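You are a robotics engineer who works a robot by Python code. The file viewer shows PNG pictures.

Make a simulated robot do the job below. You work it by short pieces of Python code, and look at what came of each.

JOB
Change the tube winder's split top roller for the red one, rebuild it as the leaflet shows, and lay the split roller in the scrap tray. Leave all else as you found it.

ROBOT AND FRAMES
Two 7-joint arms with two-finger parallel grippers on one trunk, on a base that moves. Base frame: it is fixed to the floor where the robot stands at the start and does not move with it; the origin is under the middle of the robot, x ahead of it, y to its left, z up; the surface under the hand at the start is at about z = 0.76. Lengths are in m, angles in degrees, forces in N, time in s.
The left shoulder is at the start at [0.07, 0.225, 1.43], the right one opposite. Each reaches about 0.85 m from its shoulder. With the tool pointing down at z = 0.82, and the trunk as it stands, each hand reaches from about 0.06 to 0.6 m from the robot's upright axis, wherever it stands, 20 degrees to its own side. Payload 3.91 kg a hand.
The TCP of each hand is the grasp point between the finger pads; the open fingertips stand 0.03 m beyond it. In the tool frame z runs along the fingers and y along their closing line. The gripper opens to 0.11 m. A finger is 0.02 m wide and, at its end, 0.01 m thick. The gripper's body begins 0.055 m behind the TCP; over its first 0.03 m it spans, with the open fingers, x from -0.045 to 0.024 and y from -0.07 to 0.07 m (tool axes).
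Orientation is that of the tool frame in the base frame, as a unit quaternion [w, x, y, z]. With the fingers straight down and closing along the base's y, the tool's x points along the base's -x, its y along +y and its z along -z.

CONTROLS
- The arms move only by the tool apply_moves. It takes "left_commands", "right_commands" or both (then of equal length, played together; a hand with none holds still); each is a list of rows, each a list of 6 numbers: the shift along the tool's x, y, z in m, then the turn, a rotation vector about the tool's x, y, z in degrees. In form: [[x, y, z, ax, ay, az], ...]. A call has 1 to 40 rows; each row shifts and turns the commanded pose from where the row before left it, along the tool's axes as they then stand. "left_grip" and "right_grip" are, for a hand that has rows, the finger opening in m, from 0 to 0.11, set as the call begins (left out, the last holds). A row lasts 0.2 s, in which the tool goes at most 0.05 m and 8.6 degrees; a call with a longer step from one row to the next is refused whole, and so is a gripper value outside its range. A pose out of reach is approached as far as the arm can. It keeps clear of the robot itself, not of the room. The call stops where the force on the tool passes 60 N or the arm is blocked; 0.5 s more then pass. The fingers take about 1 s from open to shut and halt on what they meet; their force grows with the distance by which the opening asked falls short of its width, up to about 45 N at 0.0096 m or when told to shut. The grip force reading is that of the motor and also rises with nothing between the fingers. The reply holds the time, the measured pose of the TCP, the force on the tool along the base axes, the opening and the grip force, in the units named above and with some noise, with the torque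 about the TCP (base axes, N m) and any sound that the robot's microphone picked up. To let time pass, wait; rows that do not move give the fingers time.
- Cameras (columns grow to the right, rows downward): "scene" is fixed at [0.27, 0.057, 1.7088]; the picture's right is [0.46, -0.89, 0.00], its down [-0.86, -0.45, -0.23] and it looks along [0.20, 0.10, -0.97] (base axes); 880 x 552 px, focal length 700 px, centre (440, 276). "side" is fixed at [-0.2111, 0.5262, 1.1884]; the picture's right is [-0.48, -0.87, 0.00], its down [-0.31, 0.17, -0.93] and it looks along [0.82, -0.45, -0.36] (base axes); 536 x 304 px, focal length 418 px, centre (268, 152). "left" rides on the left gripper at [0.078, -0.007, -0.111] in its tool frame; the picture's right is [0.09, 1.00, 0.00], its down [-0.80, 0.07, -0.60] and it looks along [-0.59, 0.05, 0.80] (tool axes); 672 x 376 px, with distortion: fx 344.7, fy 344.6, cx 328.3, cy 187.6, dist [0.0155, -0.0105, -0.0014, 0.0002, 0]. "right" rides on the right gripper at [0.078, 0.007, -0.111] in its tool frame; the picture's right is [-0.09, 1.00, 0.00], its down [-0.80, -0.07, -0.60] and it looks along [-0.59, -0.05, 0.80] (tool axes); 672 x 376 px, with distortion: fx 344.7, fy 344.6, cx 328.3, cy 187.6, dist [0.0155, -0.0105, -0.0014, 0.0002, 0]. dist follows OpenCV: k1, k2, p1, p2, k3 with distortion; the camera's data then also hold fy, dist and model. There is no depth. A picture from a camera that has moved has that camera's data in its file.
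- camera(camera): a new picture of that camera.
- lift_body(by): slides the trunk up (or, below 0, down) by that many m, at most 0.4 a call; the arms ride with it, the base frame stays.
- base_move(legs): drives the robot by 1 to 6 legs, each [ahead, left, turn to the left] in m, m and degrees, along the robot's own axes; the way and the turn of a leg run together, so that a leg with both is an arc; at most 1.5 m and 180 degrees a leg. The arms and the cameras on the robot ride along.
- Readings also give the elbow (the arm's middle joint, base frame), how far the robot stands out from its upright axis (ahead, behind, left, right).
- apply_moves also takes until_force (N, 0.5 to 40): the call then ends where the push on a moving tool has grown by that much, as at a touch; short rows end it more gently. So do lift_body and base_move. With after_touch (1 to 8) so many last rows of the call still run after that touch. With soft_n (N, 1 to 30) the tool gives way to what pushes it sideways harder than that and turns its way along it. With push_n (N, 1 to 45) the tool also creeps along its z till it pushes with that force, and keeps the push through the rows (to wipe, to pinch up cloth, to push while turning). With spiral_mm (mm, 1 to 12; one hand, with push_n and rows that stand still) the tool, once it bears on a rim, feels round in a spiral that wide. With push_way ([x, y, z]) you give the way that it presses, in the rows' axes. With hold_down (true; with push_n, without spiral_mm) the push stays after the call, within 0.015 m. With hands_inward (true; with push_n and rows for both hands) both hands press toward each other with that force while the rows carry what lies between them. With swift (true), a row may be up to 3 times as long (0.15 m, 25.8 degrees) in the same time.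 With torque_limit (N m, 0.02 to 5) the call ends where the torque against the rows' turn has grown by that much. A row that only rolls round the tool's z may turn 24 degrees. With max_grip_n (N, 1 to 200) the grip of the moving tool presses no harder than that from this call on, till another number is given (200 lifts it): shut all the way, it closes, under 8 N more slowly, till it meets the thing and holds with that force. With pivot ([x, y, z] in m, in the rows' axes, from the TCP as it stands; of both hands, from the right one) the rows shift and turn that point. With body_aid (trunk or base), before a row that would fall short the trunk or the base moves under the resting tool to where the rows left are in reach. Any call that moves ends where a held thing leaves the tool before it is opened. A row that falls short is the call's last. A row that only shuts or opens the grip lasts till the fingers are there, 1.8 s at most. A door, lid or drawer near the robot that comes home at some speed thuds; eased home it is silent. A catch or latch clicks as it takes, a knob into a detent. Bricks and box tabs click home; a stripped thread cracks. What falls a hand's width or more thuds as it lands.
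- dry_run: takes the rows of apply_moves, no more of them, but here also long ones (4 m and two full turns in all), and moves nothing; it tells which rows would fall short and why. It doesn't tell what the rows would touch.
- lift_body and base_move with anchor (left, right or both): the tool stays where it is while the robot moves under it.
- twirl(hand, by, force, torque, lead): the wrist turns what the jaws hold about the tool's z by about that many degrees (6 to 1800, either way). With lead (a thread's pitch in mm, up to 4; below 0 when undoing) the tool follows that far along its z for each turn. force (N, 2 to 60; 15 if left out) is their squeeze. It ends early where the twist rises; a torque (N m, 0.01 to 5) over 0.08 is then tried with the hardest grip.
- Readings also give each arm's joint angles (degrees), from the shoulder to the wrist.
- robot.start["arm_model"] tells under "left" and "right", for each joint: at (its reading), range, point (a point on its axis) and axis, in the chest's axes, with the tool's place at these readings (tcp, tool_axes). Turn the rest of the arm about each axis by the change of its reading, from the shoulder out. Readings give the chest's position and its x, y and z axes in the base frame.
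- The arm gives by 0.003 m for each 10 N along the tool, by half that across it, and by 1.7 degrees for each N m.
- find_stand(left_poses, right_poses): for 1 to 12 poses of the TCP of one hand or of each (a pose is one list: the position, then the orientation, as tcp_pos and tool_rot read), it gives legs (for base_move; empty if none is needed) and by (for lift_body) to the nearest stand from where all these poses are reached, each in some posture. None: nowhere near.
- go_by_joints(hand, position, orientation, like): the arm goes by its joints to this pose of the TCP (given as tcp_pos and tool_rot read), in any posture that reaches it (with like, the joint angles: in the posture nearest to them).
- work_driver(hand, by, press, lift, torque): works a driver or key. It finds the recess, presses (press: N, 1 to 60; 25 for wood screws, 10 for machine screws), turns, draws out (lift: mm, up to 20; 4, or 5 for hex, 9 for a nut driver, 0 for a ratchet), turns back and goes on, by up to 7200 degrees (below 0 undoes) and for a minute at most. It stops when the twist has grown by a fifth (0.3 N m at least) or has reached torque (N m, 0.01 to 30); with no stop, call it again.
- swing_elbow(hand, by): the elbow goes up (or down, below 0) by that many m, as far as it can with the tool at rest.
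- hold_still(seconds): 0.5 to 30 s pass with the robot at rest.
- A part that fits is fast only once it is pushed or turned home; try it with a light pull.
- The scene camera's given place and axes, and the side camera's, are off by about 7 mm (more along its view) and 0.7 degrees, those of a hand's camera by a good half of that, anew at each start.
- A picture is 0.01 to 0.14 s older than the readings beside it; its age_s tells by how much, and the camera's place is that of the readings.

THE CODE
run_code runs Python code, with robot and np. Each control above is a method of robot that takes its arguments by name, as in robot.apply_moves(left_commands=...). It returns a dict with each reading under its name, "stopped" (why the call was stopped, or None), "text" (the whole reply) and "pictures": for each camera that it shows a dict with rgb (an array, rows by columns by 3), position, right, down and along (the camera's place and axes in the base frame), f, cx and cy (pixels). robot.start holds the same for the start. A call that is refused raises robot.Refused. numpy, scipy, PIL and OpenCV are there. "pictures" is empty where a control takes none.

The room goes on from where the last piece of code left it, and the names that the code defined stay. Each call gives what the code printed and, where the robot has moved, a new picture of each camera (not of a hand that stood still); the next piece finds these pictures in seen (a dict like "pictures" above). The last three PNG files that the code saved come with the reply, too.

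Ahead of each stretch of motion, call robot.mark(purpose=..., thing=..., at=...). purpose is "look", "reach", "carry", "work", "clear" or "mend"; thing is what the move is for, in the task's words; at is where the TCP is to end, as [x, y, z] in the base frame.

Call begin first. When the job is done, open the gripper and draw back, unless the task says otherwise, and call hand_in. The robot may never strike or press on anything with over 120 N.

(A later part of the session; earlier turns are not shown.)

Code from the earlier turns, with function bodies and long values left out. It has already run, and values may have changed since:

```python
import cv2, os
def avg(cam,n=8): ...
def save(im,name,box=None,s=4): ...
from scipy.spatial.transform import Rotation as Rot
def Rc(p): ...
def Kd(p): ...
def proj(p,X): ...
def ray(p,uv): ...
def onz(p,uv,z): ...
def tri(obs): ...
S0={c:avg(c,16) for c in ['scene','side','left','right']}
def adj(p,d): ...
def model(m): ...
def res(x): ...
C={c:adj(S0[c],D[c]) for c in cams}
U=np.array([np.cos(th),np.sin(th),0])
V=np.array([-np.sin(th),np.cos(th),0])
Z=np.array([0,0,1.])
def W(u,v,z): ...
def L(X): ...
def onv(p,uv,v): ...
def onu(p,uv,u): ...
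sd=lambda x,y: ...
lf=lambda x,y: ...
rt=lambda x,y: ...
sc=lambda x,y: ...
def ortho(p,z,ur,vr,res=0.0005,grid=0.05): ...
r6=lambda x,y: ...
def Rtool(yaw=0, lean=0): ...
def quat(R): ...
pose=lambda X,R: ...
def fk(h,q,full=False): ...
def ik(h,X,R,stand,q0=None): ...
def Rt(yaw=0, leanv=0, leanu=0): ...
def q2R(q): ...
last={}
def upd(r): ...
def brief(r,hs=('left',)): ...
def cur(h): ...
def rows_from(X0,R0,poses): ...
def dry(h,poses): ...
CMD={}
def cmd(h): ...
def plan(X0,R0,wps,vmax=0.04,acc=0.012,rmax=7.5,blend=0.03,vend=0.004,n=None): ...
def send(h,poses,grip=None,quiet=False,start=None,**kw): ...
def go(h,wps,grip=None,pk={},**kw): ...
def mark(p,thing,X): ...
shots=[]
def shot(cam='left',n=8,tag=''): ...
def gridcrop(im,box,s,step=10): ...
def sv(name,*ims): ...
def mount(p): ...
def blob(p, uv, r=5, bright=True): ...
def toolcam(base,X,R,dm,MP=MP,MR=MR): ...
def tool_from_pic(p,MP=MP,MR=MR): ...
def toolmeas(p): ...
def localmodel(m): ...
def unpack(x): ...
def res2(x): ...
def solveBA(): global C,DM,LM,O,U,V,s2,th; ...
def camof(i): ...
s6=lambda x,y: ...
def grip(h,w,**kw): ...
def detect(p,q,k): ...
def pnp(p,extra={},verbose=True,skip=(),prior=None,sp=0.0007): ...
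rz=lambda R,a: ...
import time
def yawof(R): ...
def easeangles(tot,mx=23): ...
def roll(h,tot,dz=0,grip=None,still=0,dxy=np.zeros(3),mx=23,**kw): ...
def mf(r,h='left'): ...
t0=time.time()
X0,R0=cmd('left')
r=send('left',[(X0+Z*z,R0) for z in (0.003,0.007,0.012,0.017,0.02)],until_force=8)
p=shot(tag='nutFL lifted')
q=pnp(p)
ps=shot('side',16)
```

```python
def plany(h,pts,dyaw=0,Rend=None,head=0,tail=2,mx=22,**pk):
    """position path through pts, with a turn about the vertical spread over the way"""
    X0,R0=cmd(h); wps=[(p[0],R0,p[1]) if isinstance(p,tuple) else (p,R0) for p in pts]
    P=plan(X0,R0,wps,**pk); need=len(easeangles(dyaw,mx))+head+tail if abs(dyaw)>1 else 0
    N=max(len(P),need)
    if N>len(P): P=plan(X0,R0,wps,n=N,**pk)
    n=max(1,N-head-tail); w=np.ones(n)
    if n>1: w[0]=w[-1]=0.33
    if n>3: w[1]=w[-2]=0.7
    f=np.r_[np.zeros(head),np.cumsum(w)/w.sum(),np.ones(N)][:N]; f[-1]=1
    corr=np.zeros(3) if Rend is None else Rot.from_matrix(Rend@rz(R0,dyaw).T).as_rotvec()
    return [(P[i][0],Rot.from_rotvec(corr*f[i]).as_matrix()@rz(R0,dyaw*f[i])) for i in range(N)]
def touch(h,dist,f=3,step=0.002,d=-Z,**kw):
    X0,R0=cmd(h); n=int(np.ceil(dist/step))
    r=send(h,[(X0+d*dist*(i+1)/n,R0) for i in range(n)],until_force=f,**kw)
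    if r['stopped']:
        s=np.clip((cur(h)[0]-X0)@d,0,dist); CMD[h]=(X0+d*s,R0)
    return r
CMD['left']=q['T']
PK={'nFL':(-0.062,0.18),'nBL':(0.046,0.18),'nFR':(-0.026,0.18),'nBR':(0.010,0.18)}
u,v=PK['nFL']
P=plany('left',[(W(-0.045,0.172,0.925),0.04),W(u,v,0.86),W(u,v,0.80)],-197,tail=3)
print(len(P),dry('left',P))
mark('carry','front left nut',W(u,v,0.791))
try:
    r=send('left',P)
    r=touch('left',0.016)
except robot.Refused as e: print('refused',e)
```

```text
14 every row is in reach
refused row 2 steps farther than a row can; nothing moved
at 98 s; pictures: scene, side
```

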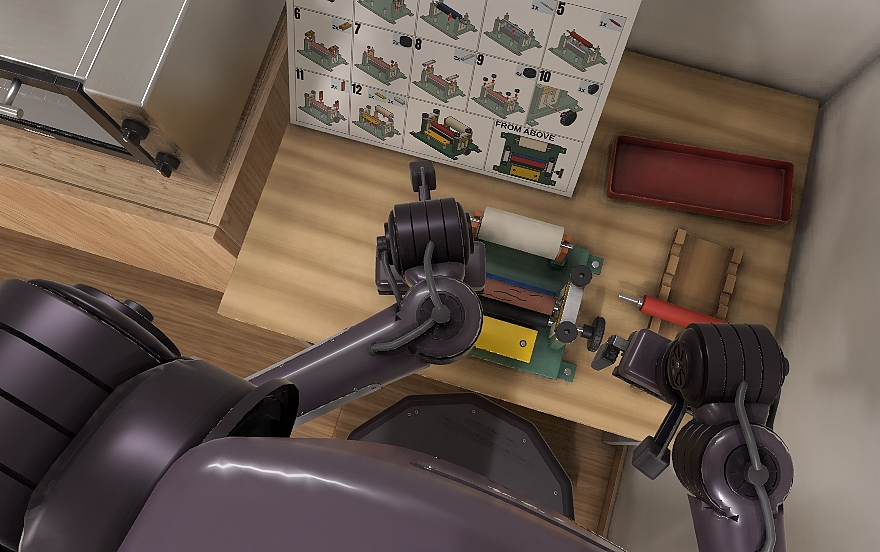

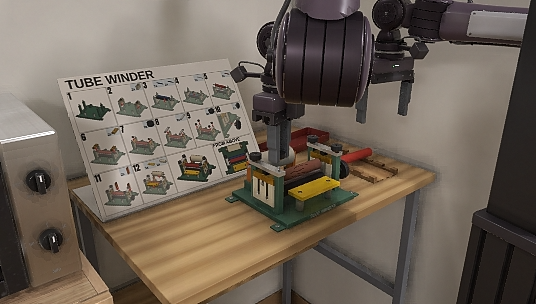

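```python
P=plany('left',[(W(-0.045,0.176,0.925),0.04),W(u,v,0.86),W(u,v,0.801)],-197,tail=3,mx=18)
print(len(P),dry('left',P))
mark('carry','front left nut',W(u,v,0.791))
r=send('left',P,swift=True)
r=touch('left',0.018)
p=shot(tag='nutFL down'); q=pnp(p)
```

```text
16 every row is in reach
left L [-0.064   0.1822  0.8019] F [0.5, -0.4, -0.5] M [0.02, 0.0, 0.0] w 0.0248 gf 25.4 q [-33.1, 5.2, 5.7, 100.0, -19.9, -65.7, 27.6]
t 101.7 stopped None chest [0.1312, -0.0189, 1.4104]
left joints allow a turn about the tool's z of: [290.0, -50.0]
   meas-cmd mm [-2.   2.2  0.9] deg [-0.12  0.04  0.84] rows 16
left L [-0.0633  0.18    0.7908] F [-0.8, -0.3, 0.0] M [0.02, 0.0, -0.02] w 0.0248 gf 25.7 q [-32.2, 6.0, 4.7, 97.6, -19.0, -64.3, 27.2]
t 103.7 stopped stopped in row 8 (left hand): the force on the tool changed by as much as was asked; the commanded pose now lies on the row's line, as far along as the tool got chest [0.1313, -0.0188, 1.4104]
left joints allow a turn about the tool's z of: [290.0, -50.0] | stopped in row 8 (left hand): the force on the tool changed by as much as was asked; the commanded pose now lies on the row's line, as far along as the tool got
   meas-cmd mm [-1.3  0.   7.8] deg [ 0.   -0.06  0.15] rows 9
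pnp [-0.0635  0.1805  0.7907] d mm [ 0.   0.2 -0.1] rot [0.01 0.   0.  ] ['bFL'] res px [0. 0.] | true-cmd mm [-1.5  0.5 -0.1] [-0.04 -0.03  0.18]
at 104 s; pictures: scene, left, side
```

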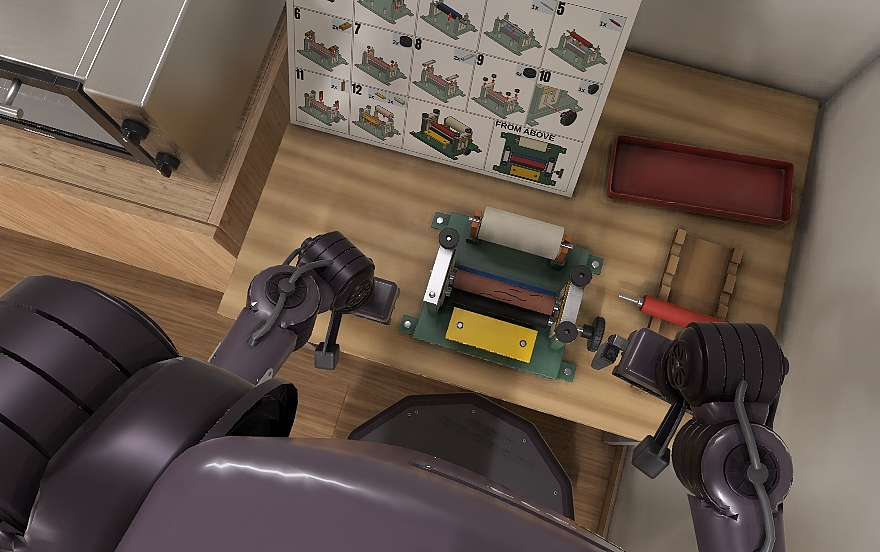

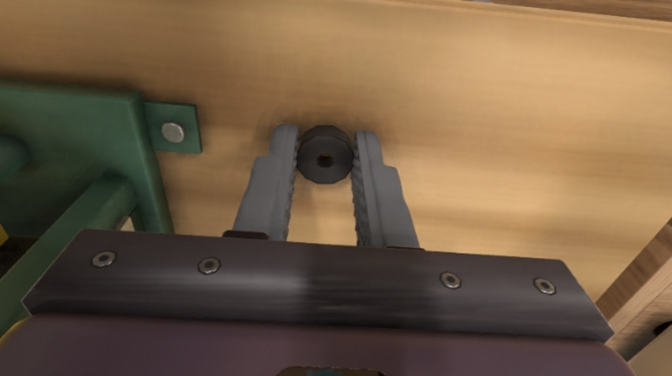

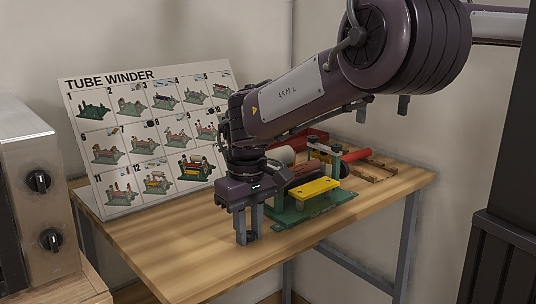

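```python
PARK={}
PARK['nFL']=dict(T=q['T'],cmd=cmd('left'))
mark('clear','front left nut',cmd('left')[0]+Z*0.03)
r=grip('left',0.038)
p=shot(tag='nutFL released'); sv('a.png',gridcrop(p['rgb'],(270,100,380,200),6),gridcrop(shots[-2]['rgb'],(270,100,380,200),6)); PARK['nFL']['p']=p
CMD['left']=(q['T'][0],cmd('left')[1])
X0=cmd('left')[0]
NP={'nFL':(-0.0363,0.0842),'nBL':(0.0363,0.0842),'nFR':(-0.0363,-0.0842),'nBR':(0.0363,-0.0842)}
u,v=NP['nBL']
P=plany('left',[(X0+Z*0.135,0.05),(W(u,v,0.932),0.02),W(u,v,0.8955)],-225,Rend=Rt(-225),head=2,tail=2,mx=18)
print(len(P),dry('left',P)); print(np.array([np.r_[L(a),yawof(b)] for a,b in P]).round(3))
```

```text
left L [-0.0633  0.1795  0.7904] F [-0.9, -1.7, 0.7] M [0.01, 0.03, 0.02] w 0.0387 gf 0.0 q [-32.0, 5.9, 4.7, 97.5, -19.0, -64.3, 27.2]
t 104.2 stopped None chest [0.1312, -0.0191, 1.4104]
left joints allow a turn about the tool's z of: [290.0, -50.0]
19 every row is in reach
[[  -0.063    0.181    0.796   -0.321]
 [  -0.063    0.181    0.807   -0.321]
 [  -0.063    0.181    0.824   -5.998]
 [  -0.063    0.181    0.846  -18.04 ]
 [  -0.063    0.181    0.871  -35.244]
 [  -0.062    0.179    0.891  -52.447]
 [  -0.059    0.176    0.906  -69.651]
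 [  -0.052    0.17     0.917  -86.854]
 [  -0.043    0.161    0.924 -104.058]
 [  -0.031    0.15     0.928 -121.262]
 [  -0.015    0.134    0.929 -138.466]
 [   0.002    0.117    0.93  -155.67 ]
 [   0.016    0.103    0.931 -172.874]
 [   0.026    0.094    0.931  169.922]
 [   0.033    0.088    0.927  152.719]
 [   0.036    0.085    0.919  140.677]
 [   0.036    0.084    0.908  135.   ]
 [   0.036    0.084    0.9    135.   ]
 [   0.036    0.084    0.896  135.   ]]
at 104 s; pictures: scene, left, side, a.png
```

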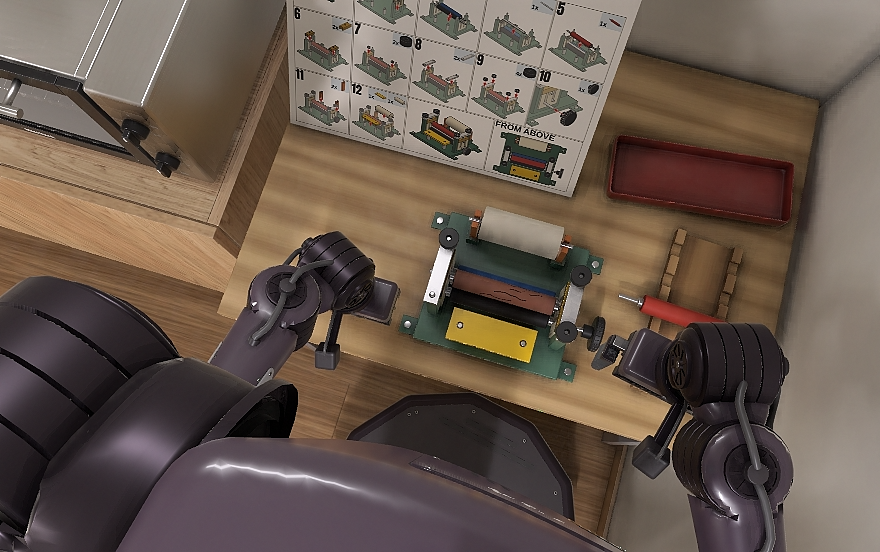

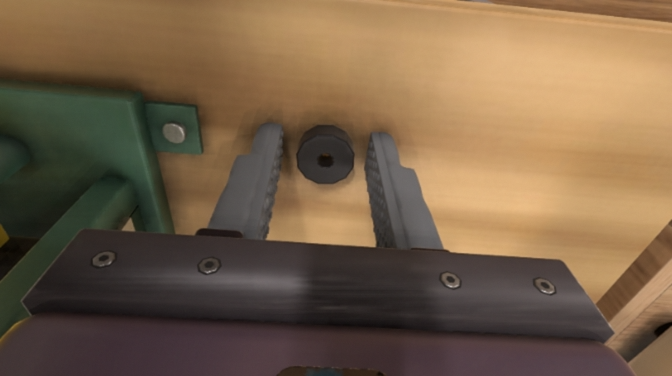

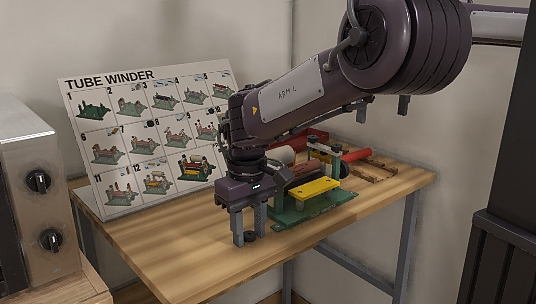

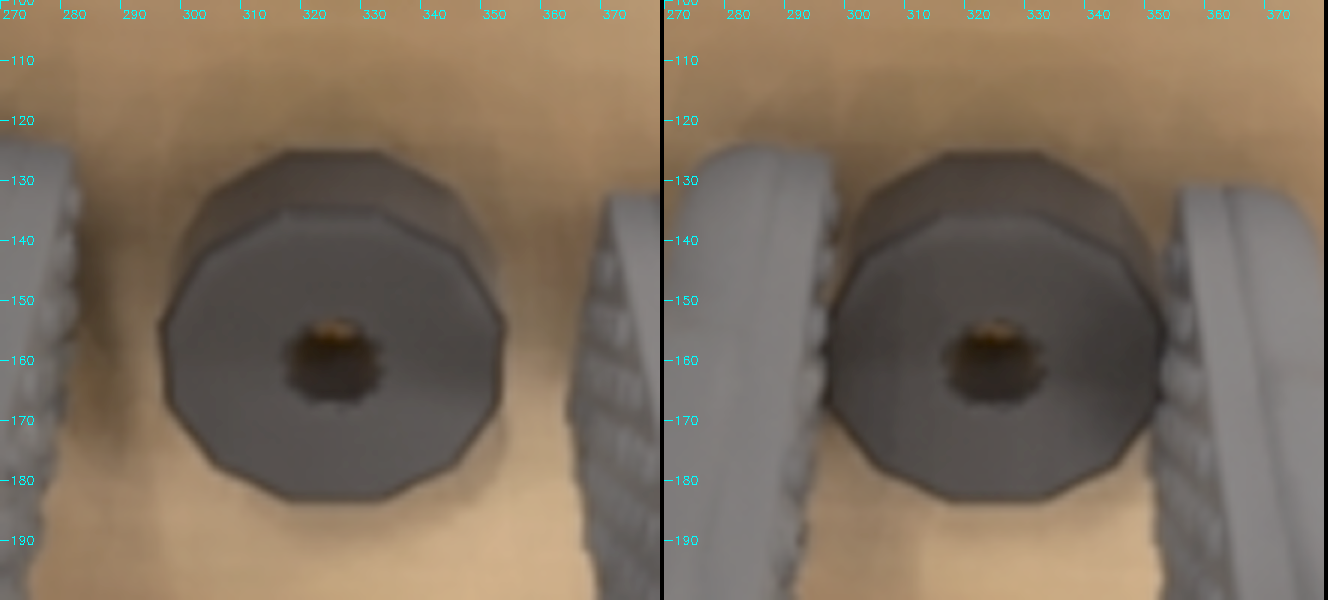

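```python
def approach_nut(k,yaw0,via,dyaw):
    u,v=NP[k]
    P=plany('left',via+[(W(u,v,0.934),0.025),W(u,v,0.913)],dyaw,Rend=Rt(yaw0),head=2,tail=1,mx=18)
    d=dry('left',P); assert 'every row' in d,d
    mark('reach',NAME[k],W(u,v,0.8945))
    r=send('left',P,0.038,swift=True)
    p=shot(tag=k+' hover'); q=pnp(p); return p,q
NAME={'nFL':'front left nut','nBL':'back left nut','nFR':'front right nut','nBR':'back right nut'}
def overlay(p,q,pts,box,s=6):
    c=gridcrop(p['rgb'],box,s)
    for uv in proj(q,pts): cv2.circle(c,(int(round((uv[0]-box[0])*s)),int(round((uv[1]-box[1])*s))),2,(255,0,0),-1)
    return c
def circ(u,v,z,r,n=24): return [W(u+r*np.cos(a),v+r*np.sin(a),z) for a in np.arange(n)*2*np.pi/n]
p,q=approach_nut('nBL',-225,[(X0+Z*0.135,0.05)],-225)
sv('a.png',overlay(p,q,circ(*NP['nBL'],0.8765,0.0127,12),(260,80,390,200),8))
```

```text
left L [0.0367 0.0843 0.9116] F [-0.8, 1.1, 0.0] M [-0.03, 0.03, 0.01] w 0.0387 gf 0.1 q [50.4, 46.5, -86.8, 101.6, -68.2, -31.1, -75.3]
t 110.6 stopped None chest [0.1325, -0.0191, 1.4104]
left joints allow a turn about the tool's z of: [100.0, -260.0]
   meas-cmd mm [ 0.4  0.1 -1.4] deg [0.25 0.04 0.43] rows 18
pnp [0.0379 0.0834 0.9127] d mm [ 1.4 -1.   0.4] rot [-0.08 -0.07 -0.05] ['bBL', 'yL', 'yR'] res px [-0.1 -0.3  0.   0.   0.1  0.1] | true-cmd mm [ 1.6 -0.8 -0.3] [0.17 0.05 0.44]
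at 111 s; pictures: scene, left, side, a.png
```

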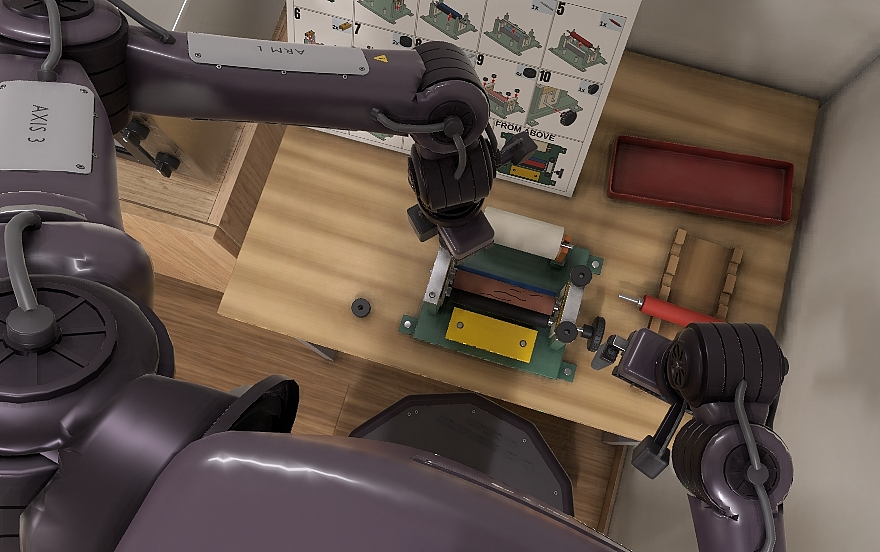

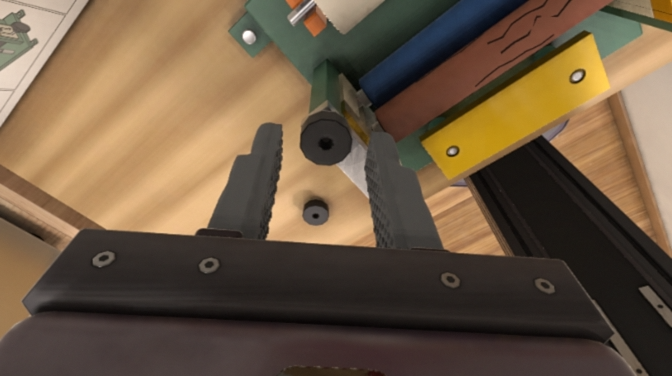

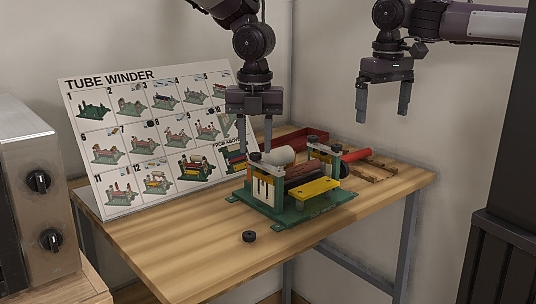

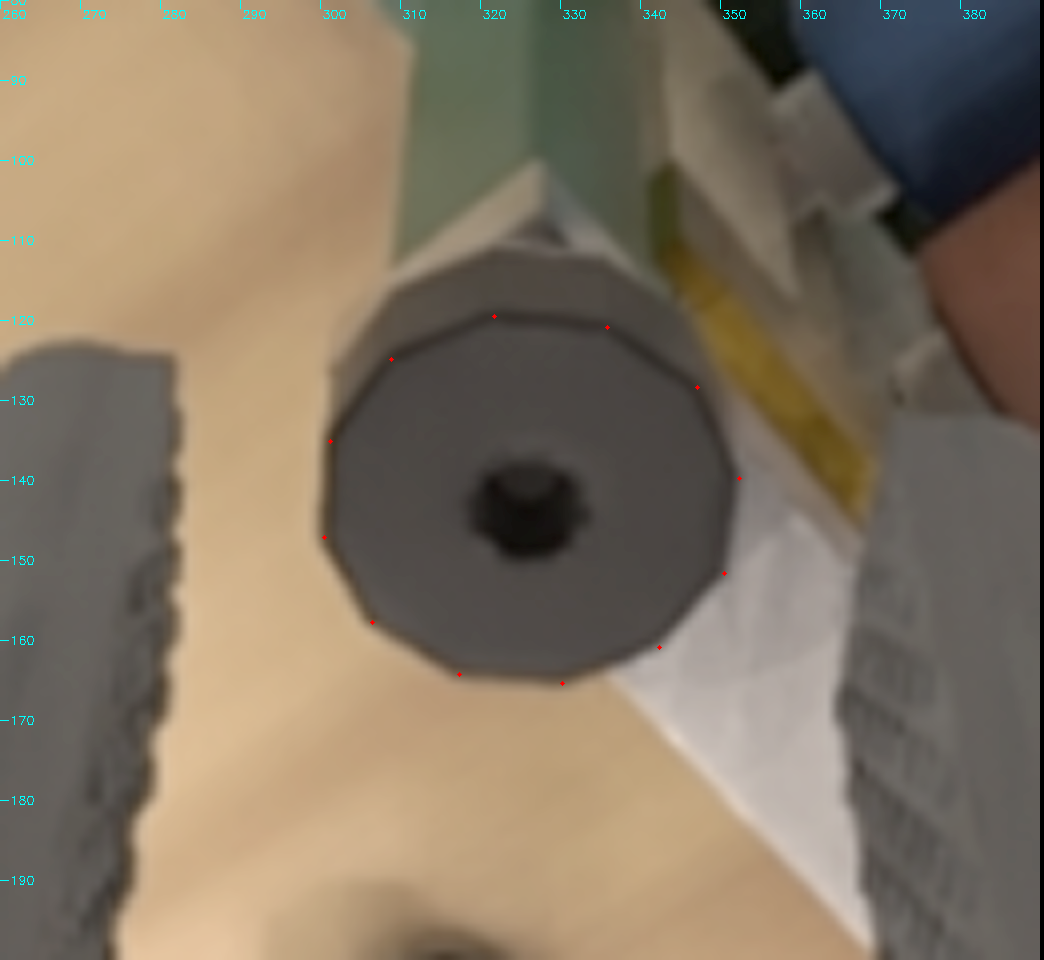

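```python
print(last['left_elbow'],L(last['left_elbow']))
for tot in(240,300,360,420):
    print(tot,dry('left',[(cur('left')[0],rz(cur('left')[1],a)) for a in np.arange(20,tot+1,20)]))
X,e=tri([(C['scene'],np.array([85,90.])),(C['side'],np.array([60,137.]))]); print('oven corner',L(X),e)
print('leaflet top left',L(onv(C['side'],[(57,78)],0.365)))
```

```text
[0.3715, 0.4075, 1.2722] [-0.035   0.3476  1.2722]
240 every row is in reach
300 left hand would fall short: row 14, 15 (row 14: joint 5, 7 at its end (1 is at the shoulder); short by 0.002 m and 17.0 degrees; another posture of the arm reaches the last pose; with body_aid the robot looks for a place from which the rows are in reach)
360 left hand would fall short: row 14, 15, 16, 17, 18 (row 14: joint 5, 7 at its end (1 is at the shoulder); short by 0.002 m and 17.0 degrees; another posture of the arm reaches the last pose; with body_aid the robot looks for a place from which the rows are in reach)
420 left hand would fall short: row 14, 15, 16, 17, 18 (row 14: joint 5, 7 at its end (1 is at the shoulder); short by 0.002 m and 17.0 degrees; another posture of the arm reaches the last pose; with body_aid the robot looks for a place from which the rows are in reach)
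oven corner [0.0286 0.4672 1.0168] [array([22.7, 21.7]), array([-21. , -11.2])]
leaflet top left [[0.3197 0.365  1.0256]]
at 111 s; pictures: scene, side
```

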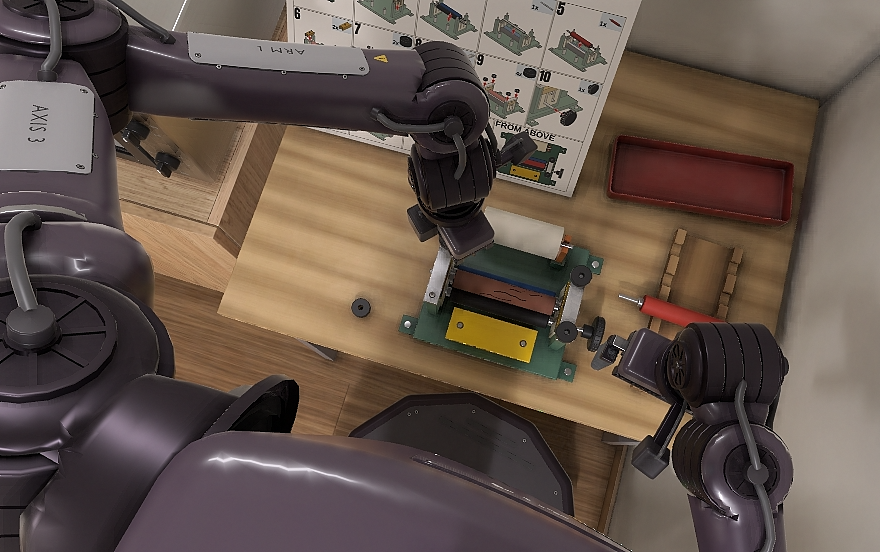

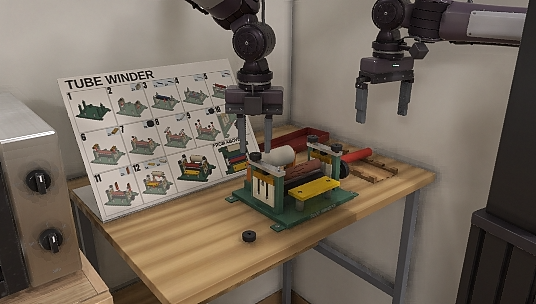

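```python
import re
def turnrange(h='left'):
    m=re.search(h+r" joints allow a turn about the tool's z of: \[([-\d.]+), ([-\d.]+)\]",last['text']); return float(m[1]),-float(m[2])  # CW, CCW
CMD['left']=q['T']
u,v=NP['nBL']; X0,R0=cmd('left'); Xg=W(u,v,0.8945)
corr=Rot.from_matrix(Rt(-225)@R0.T).as_rotvec()
a=easeangles(-90); P=[(X0+(Xg-X0)*b/a[-1],Rot.from_rotvec(corr*b/a[-1]).as_matrix()@rz(R0,b)) for b in a]
print(dry('left',P+[(Xg,rz(P[-1][1],b)) for b in np.arange(22,331,22)]))
r=send('left',P,swift=True)
r=grip('left',0.0,max_grip_n=30)
mark('work',NAME['nBL'],Xg+Z*0.003)
cw,ccw=turnrange(); print(cw,ccw)
tot=min(420,int(ccw//30)*30)
r=roll('left',tot,dz=0.0008*tot/360+0.0015,still=2); print(tot,mf(r))
p=shot(tag='nBL s1'); q=pnp(p); sv('a.png',gridcrop(p['rgb'],(270,100,380,200),8))
```

```text
every row is in reach
left L [0.0345 0.0845 0.8952] F [0.6, 0.6, -1.0] M [0.01, -0.01, -0.04] w 0.0387 gf 0.1 q [60.9, 44.9, -103.7, 100.7, -58.2, -26.6, -163.6]
t 112.3 stopped None chest [0.1322, -0.0188, 1.4085]
left joints allow a turn about the tool's z of: [10.0, -360.0]
   meas-cmd mm [-1.8  0.3  0.7] deg [ 0.03 -0.35 -0.27] rows 6
left L [0.0347 0.0846 0.8949] F [0.2, 0.1, -0.7] M [-0.04, -0.04, 0.04] w 0.025 gf 26.4 q [60.8, 44.9, -103.7, 100.7, -58.1, -26.4, -163.7]
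t 113.6 stopped None chest [0.1327, -0.0186, 1.4085]
left joints allow a turn about the tool's z of: [10.0, -360.0]
10.0 360.0
left L [0.0356 0.0858 0.8953] F [0.0, -1.4, 0.4] M [0.05, 0.04, -0.03] w 0.025 gf 26.6 q [12.3, 33.5, -35.5, 95.5, -83.0, -55.6, 172.6]
t 117.9 stopped None chest [0.1326, -0.0191, 1.4114]
left joints allow a turn about the tool's z of: [360.0, 0.0]
   meas-cmd mm [-0.7  1.6 -1.5] deg [-0.14 -0.04 -0.01] rows 20
360 [ 0.56 -0.47 -0.92]
pnp [0.0348 0.0854 0.8959] d mm [0. 0. 0.] rot [0. 0. 0.] [] res px [] | true-cmd mm [-1.5  1.2 -0.9] [-0.06 -0.03  0.06]
at 118 s; pictures: scene, left, side, a.png
```

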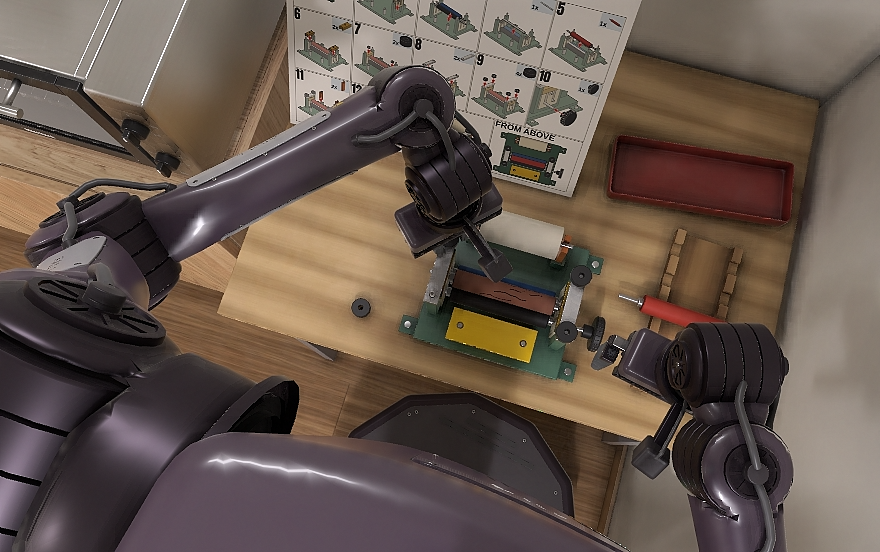

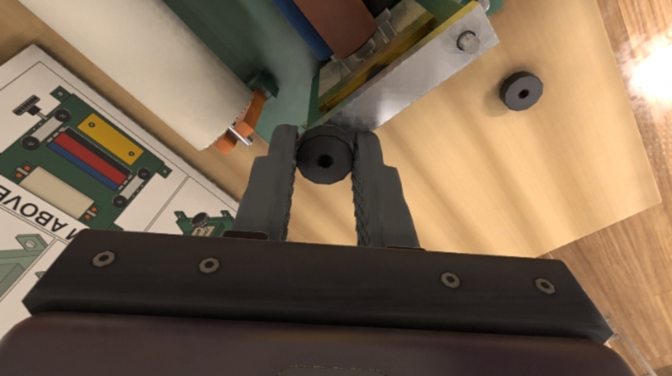

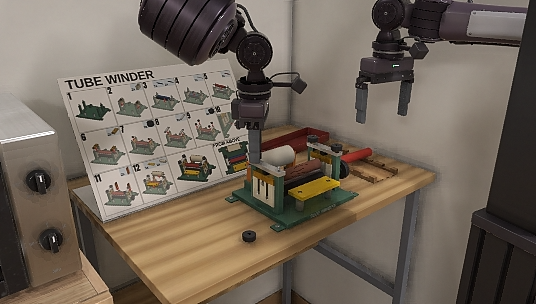

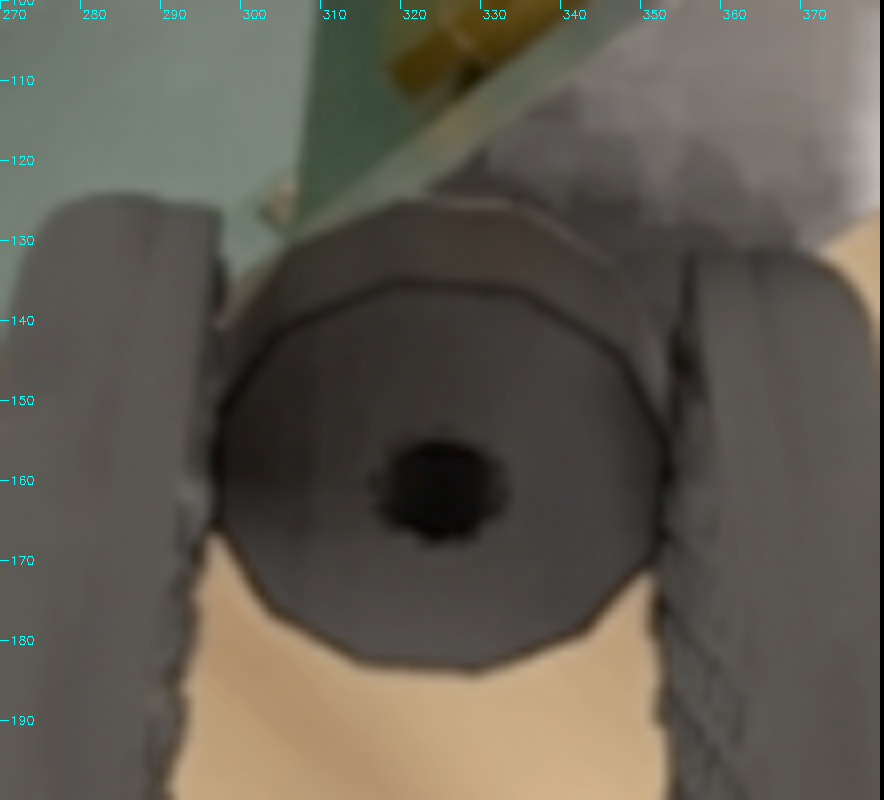

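```python
X0,R0=cmd('left'); print(L(last['left_elbow']))
mark('work',NAME['nBL'],X0+Z*0.02)
r=touch('left',0.02,f=6,step=0.004,d=Z)
p=shot(tag='nBL pull'); sv('a.png',gridcrop(p['rgb'],(270,100,380,200),8))
```

```text
[-0.1442  0.3217  1.161 ]
left L [0.0356 0.0858 0.8953] F [-0.6, -0.8, -1.2] M [0.06, -0.05, -0.01] w 0.025 gf 26.6 q [12.3, 33.5, -35.5, 95.4, -83.0, -55.5, 172.5]
t 118.8 stopped stopped in row 2 (left hand): the force on the tool changed by as much as was asked; the commanded pose now lies on the row's line, as far along as the tool got chest [0.1325, -0.0191, 1.4114]
left hand out of reach, approached as far as the arm can: row 2 (row 2: joint 5, 7 at its end (1 is at the shoulder); short by 0.005 m and 0.0 degrees) | left joints allow a turn about the tool's z of: [360.0, 0.0] | stopped in row 2 (left hand): the force on the tool changed by as much as was asked; the commanded pose now lies on the row's line, as far along as the tool got
   meas-cmd mm [ -0.7   1.6 -21.5] deg [-0.19  0.06 -0.17] rows 5
at 119 s; pictures: scene, side, a.png
```

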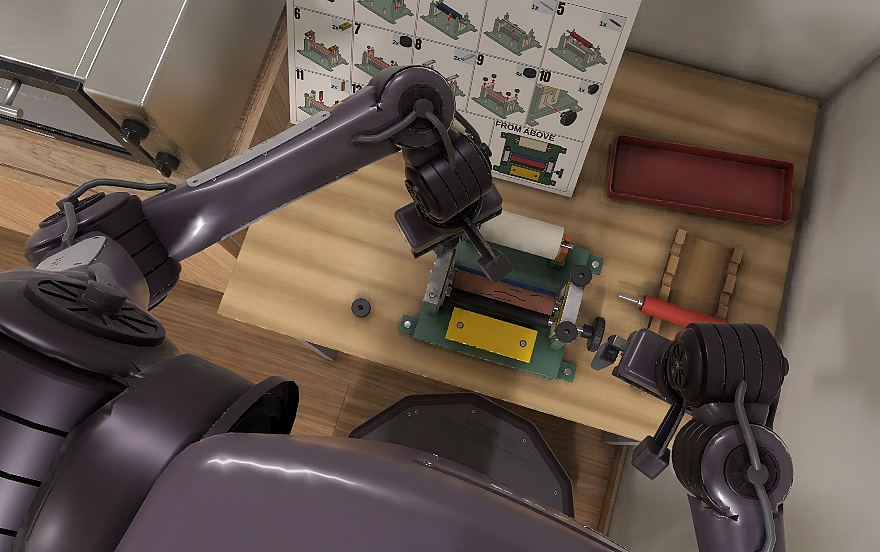

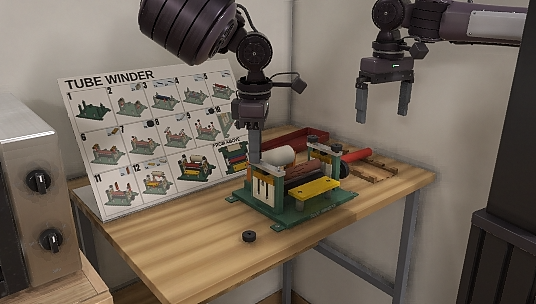

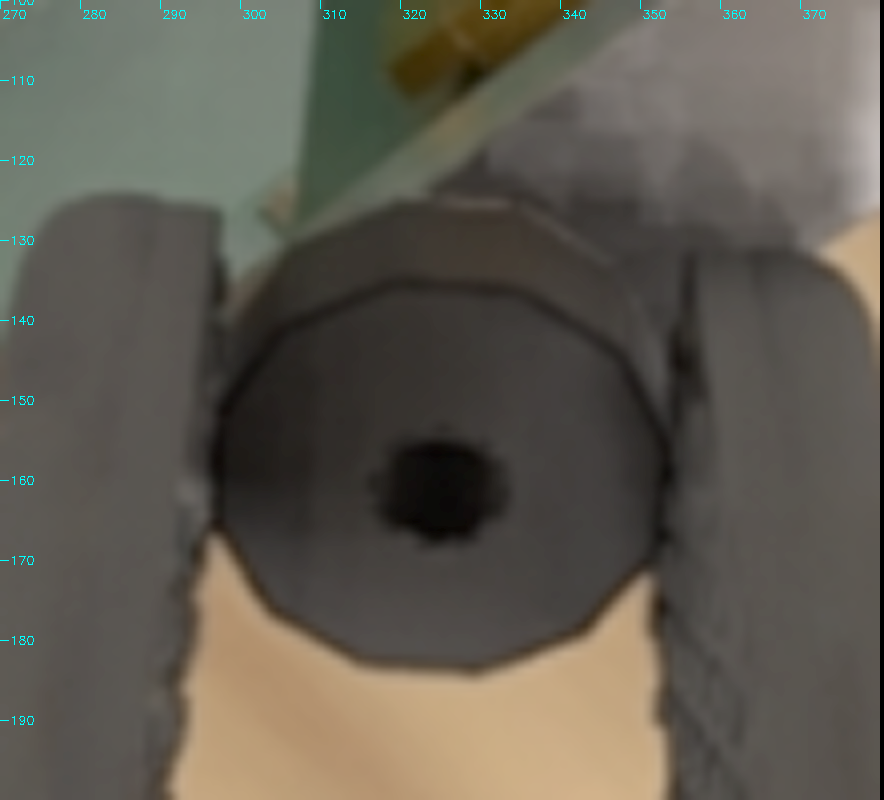

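```python
def rollg(h,tot,dz,grip,still=0,dxy=np.zeros(3),pre=1,**kw):
    X0,R0=cmd(h); a=easeangles(tot,23)
    poses=[(X0,R0)]*pre+[(X0+(Z*dz+dxy)*b/tot,rz(R0,b)) for b in a]; poses+=[poses[-1]]*still
    return send(h,poses,grip,**kw)
def short(r,h='left'):
    print('  t',r['t'],L(cur(h)[0]),'F',mf(r,h),'M',r[h+'_moment'],'w',r[h+'_grip_width'],'q',r[h+'_joint angles'],r['stopped'] or '', [l for l in r['text'].split('\n') if 'reach' in l or 'sound' in l or 'heard' in l])
turned=360
mark('work',NAME['nBL'],W(*NP['nBL'],0.899))
r=rollg('left',-330,-0.0012,0.036,quiet=True); short(r)
r=rollg('left',300,0.0007+0.0025,0.0,still=2,max_grip_n=30,quiet=True); short(r); turned+=300
p=shot(tag='nBL s2'); q=pnp(p); sv('a.png',gridcrop(p['rgb'],(270,100,380,200),8))
```

```text
t 123.2 [0.0376 0.0871 0.8959] F [-0.2  0.3  0.1] M [-0.01, -0.03, 0.01] w 0.0359 q [56.3, 46.0, -97.7, 100.3, -60.2, -28.3, -136.0]  []
  t 128.2 [0.0346 0.0855 0.8968] F [ 3.86 -3.55 -2.34] M [0.05, 0.08, 0.0] w 0.0234 q [21.5, 40.7, -50.5, 97.4, -76.8, -47.0, 148.9]  []
pnp [0.0355 0.0851 0.8969] d mm [ 0.5 -0.1  0.3] rot [-0.03 -0.05  0.04] ['bBR'] res px [-0.1  0.1] | true-cmd mm [-0.8  0.9 -1.9] [-0.11 -0.41  0.46]
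at 128 s; pictures: scene, left, side, a.png
```

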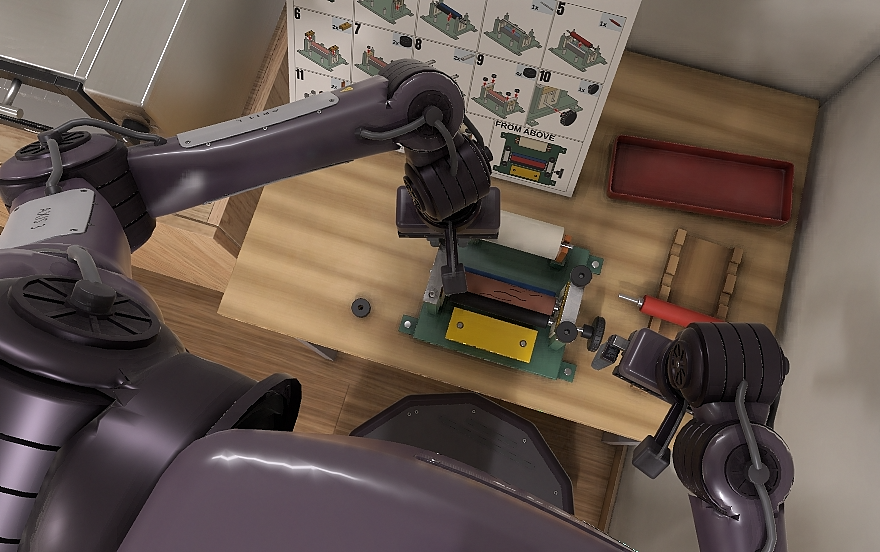

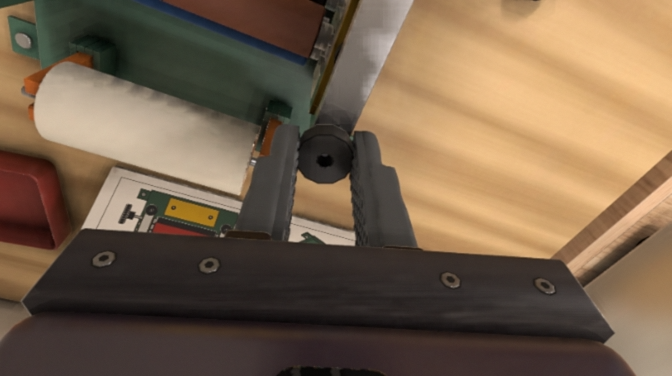

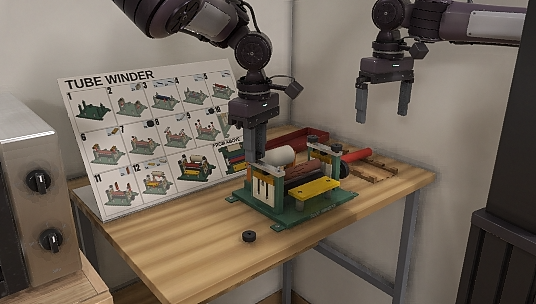

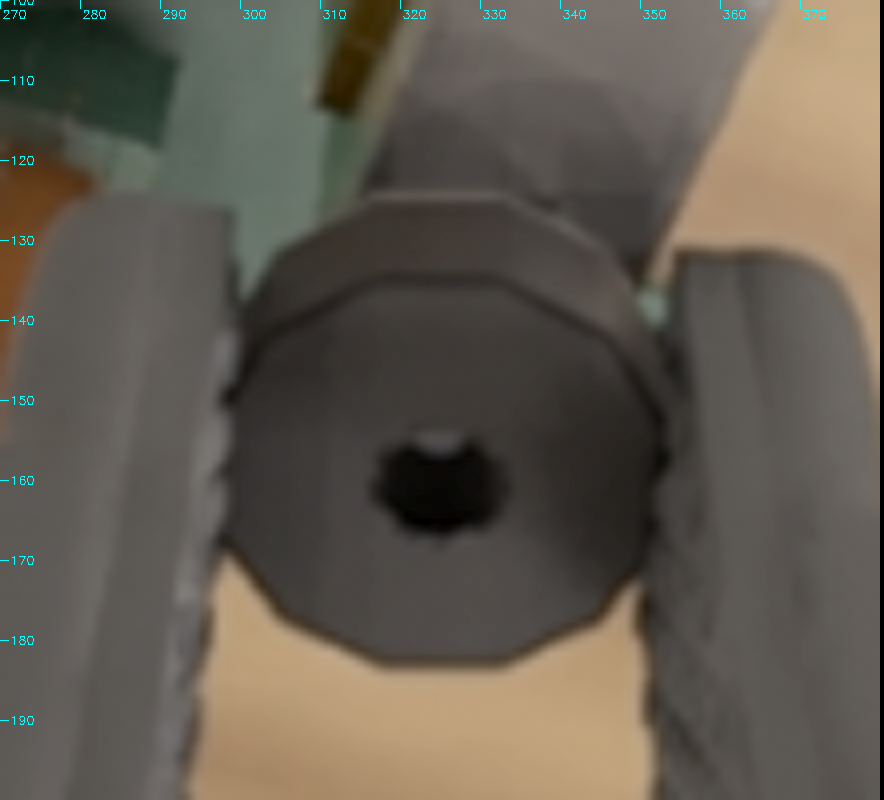

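```python
X0,R0=cmd('left'); dl=0.0006*U-0.0012*V
mark('work',NAME['nBL'],X0+Z*0.02)
r=send('left',[(X0+dl+Z*z,R0) for z in(0.0005,0.003,0.007,0.012,0.017,0.02)],until_force=7)
if r['stopped']: CMD['left']=(X0+dl+Z*max(0,cur('left')[0][2]-X0[2]),R0)
p=shot(tag='nBL pull2'); q=pnp(p); sv('a.png',gridcrop(p['rgb'],(270,100,380,200),8))
```

```text
left L [0.0347 0.0854 0.8968] F [2.0, -1.2, 0.4] M [0.0, 0.05, 0.02] w 0.0234 gf 23.4 q [21.7, 40.4, -50.6, 97.0, -77.2, -47.1, 149.0]
t 129.4 stopped stopped in row 3 (left hand): the force on the tool changed by as much as was asked; the commanded pose now lies on the row's line, as far along as the tool got chest [0.1337, -0.0204, 1.4098]
left joints allow a turn about the tool's z of: [360.0, -30.0] | stopped in row 3 (left hand): the force on the tool changed by as much as was asked; the commanded pose now lies on the row's line, as far along as the tool got
   meas-cmd mm [ -2.2   2.4 -22. ] deg [ 0.09 -0.36  0.28] rows 6
pnp [0.0354 0.0849 0.8969] d mm [ 0.3 -0.2  0.3] rot [-0.04 -0.04  0.02] ['bBR'] res px [-0.1  0.1] | true-cmd mm [-1.5  1.9 -1.9] [ 0.09 -0.38  0.31]
at 129 s; pictures: scene, side, a.png
```

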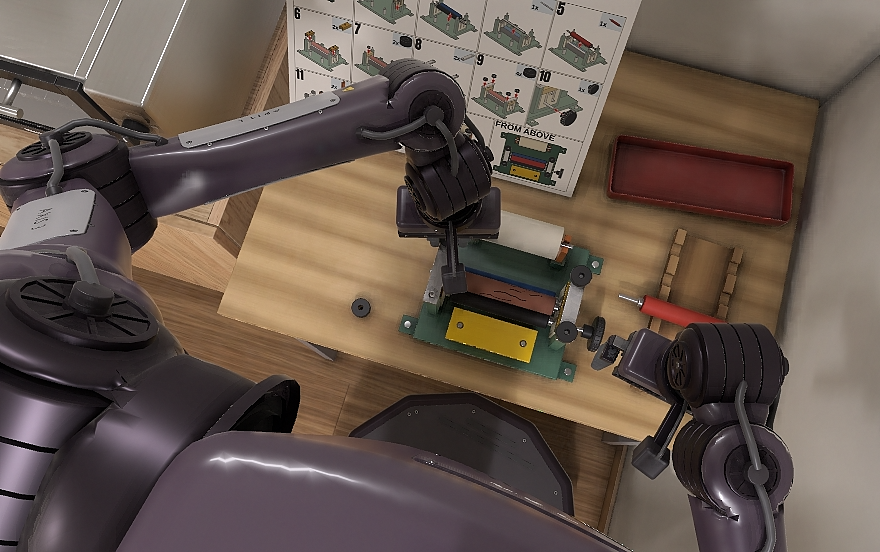

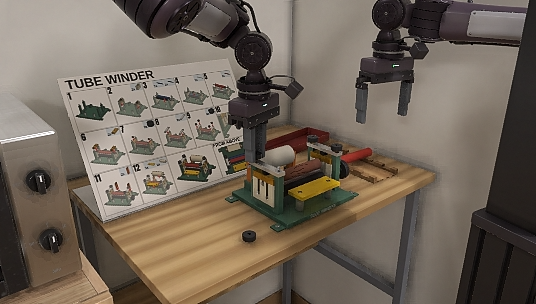

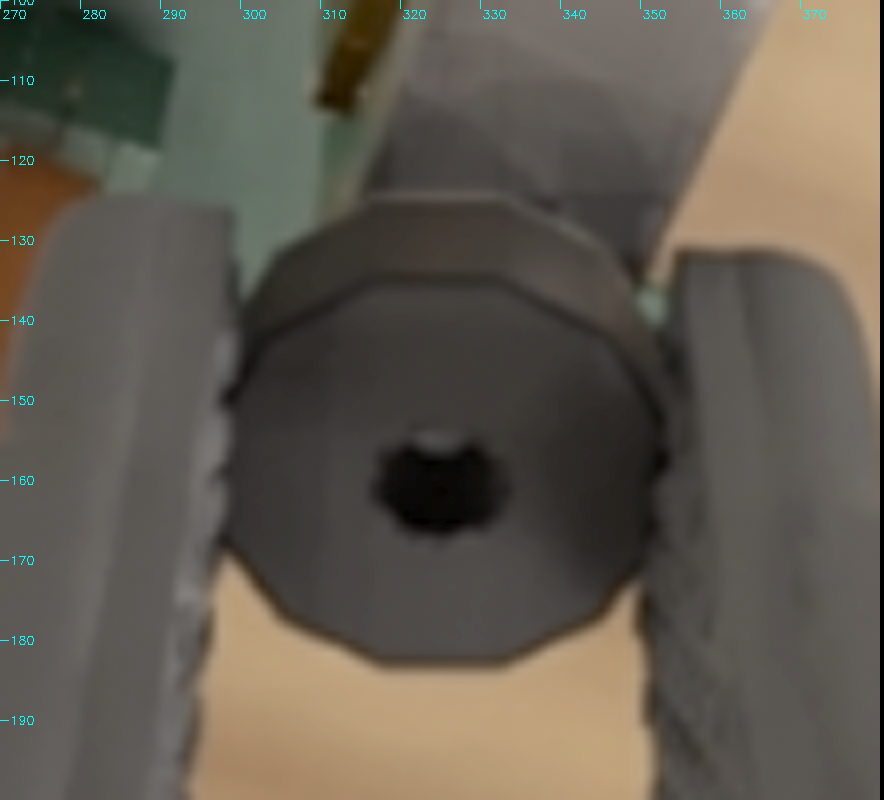

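```python
X0,R0=cmd('left'); CMD['left']=(np.r_[X0[:2],0.8969],R0)
def strokes(k,turned,ztop0=0.8765,first_back=True,tot=300,nmax=4,bias=0.003,lead=0.001,zg=None):
    for i in range(nmax):
        X0,R0=cmd('left')
        zg=0.8945+lead*turned/360
        mark('work',NAME[k],W(*NP[k],zg))
        if i>0 or first_back:
            r=rollg('left',-tot,zg-X0[2],0.036,quiet=True); short(r)
            if r['stopped']: return turned,False
        r=rollg('left',tot,lead*tot/360+bias,0.0,still=3,max_grip_n=30,quiet=True); short(r); turned+=tot
        if r['stopped']: return turned,False
        F=mf(r); e=(cur('left')[0][2]-cmd('left')[0][2])*1000
        print('turned',turned,'Fz',F[2],'z short',round(e,1))
        if F[2]>-1.6: return turned,True
    return turned,False
turned,free=strokes('nBL',turned); print(turned,free)
p=shot(tag='nBL s'); q=pnp(p); sv('a.png',gridcrop(p['rgb'],(270,100,380,200),8))
```

```text
t 133.4 [0.0352 0.0864 0.8963] F [ 0.1  0.3 -0.2] M [-0.01, 0.0, -0.01] w 0.0364 q [59.5, 45.8, -101.6, 101.2, -58.8, -27.1, -134.3]  []
  t 138.2 [0.0355 0.0863 0.8968] F [ 2.29 -1.99 -9.42] M [-0.05, -0.06, 0.01] w 0.0248 q [22.0, 40.7, -50.9, 97.6, -77.5, -46.8, 149.5]  []
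turned 960 Fz -9.42 z short -3.4
  t 143.3 [0.035  0.0866 0.8972] F [-0.7 -0.9 -0.2] M [-0.01, -0.04, 0.0] w 0.036 q [59.9, 45.6, -101.9, 101.1, -58.9, -26.7, -134.1]  []
  t 148.0 [0.0363 0.0851 0.8986] F [-0.17 -1.11 -7.77] M [0.03, 0.0, 0.01] w 0.0244 q [22.7, 41.1, -51.7, 97.8, -77.3, -46.2, 149.8]  []
turned 1260 Fz -7.77 z short -2.4
  t 152.7 [0.0343 0.087  0.8984] F [ 0.6  0.6 -0.2] M [-0.02, 0.01, 0.02] w 0.0356 q [61.0, 45.6, -103.4, 101.7, -58.3, -26.7, -133.6]  []
  t 157.7 [0.0357 0.0853 0.9035] F [ 0.08 -0.15 -0.08] M [-0.01, -0.01, -0.02] w 0.0233 q [24.0, 41.6, -53.0, 98.3, -77.8, -45.3, 151.3]  []
turned 1560 Fz -0.08 z short 1.7
1560 True
pnp [0.0354 0.0851 0.9042] d mm [-0.2 -0.2  0. ] rot [-0.02  0.01 -0.02] ['bBR'] res px [-0. -0.] | true-cmd mm [-1.5  2.1  2.4] [-0.17 -0.13  0.17]
at 158 s; pictures: scene, left, side, a.png
```

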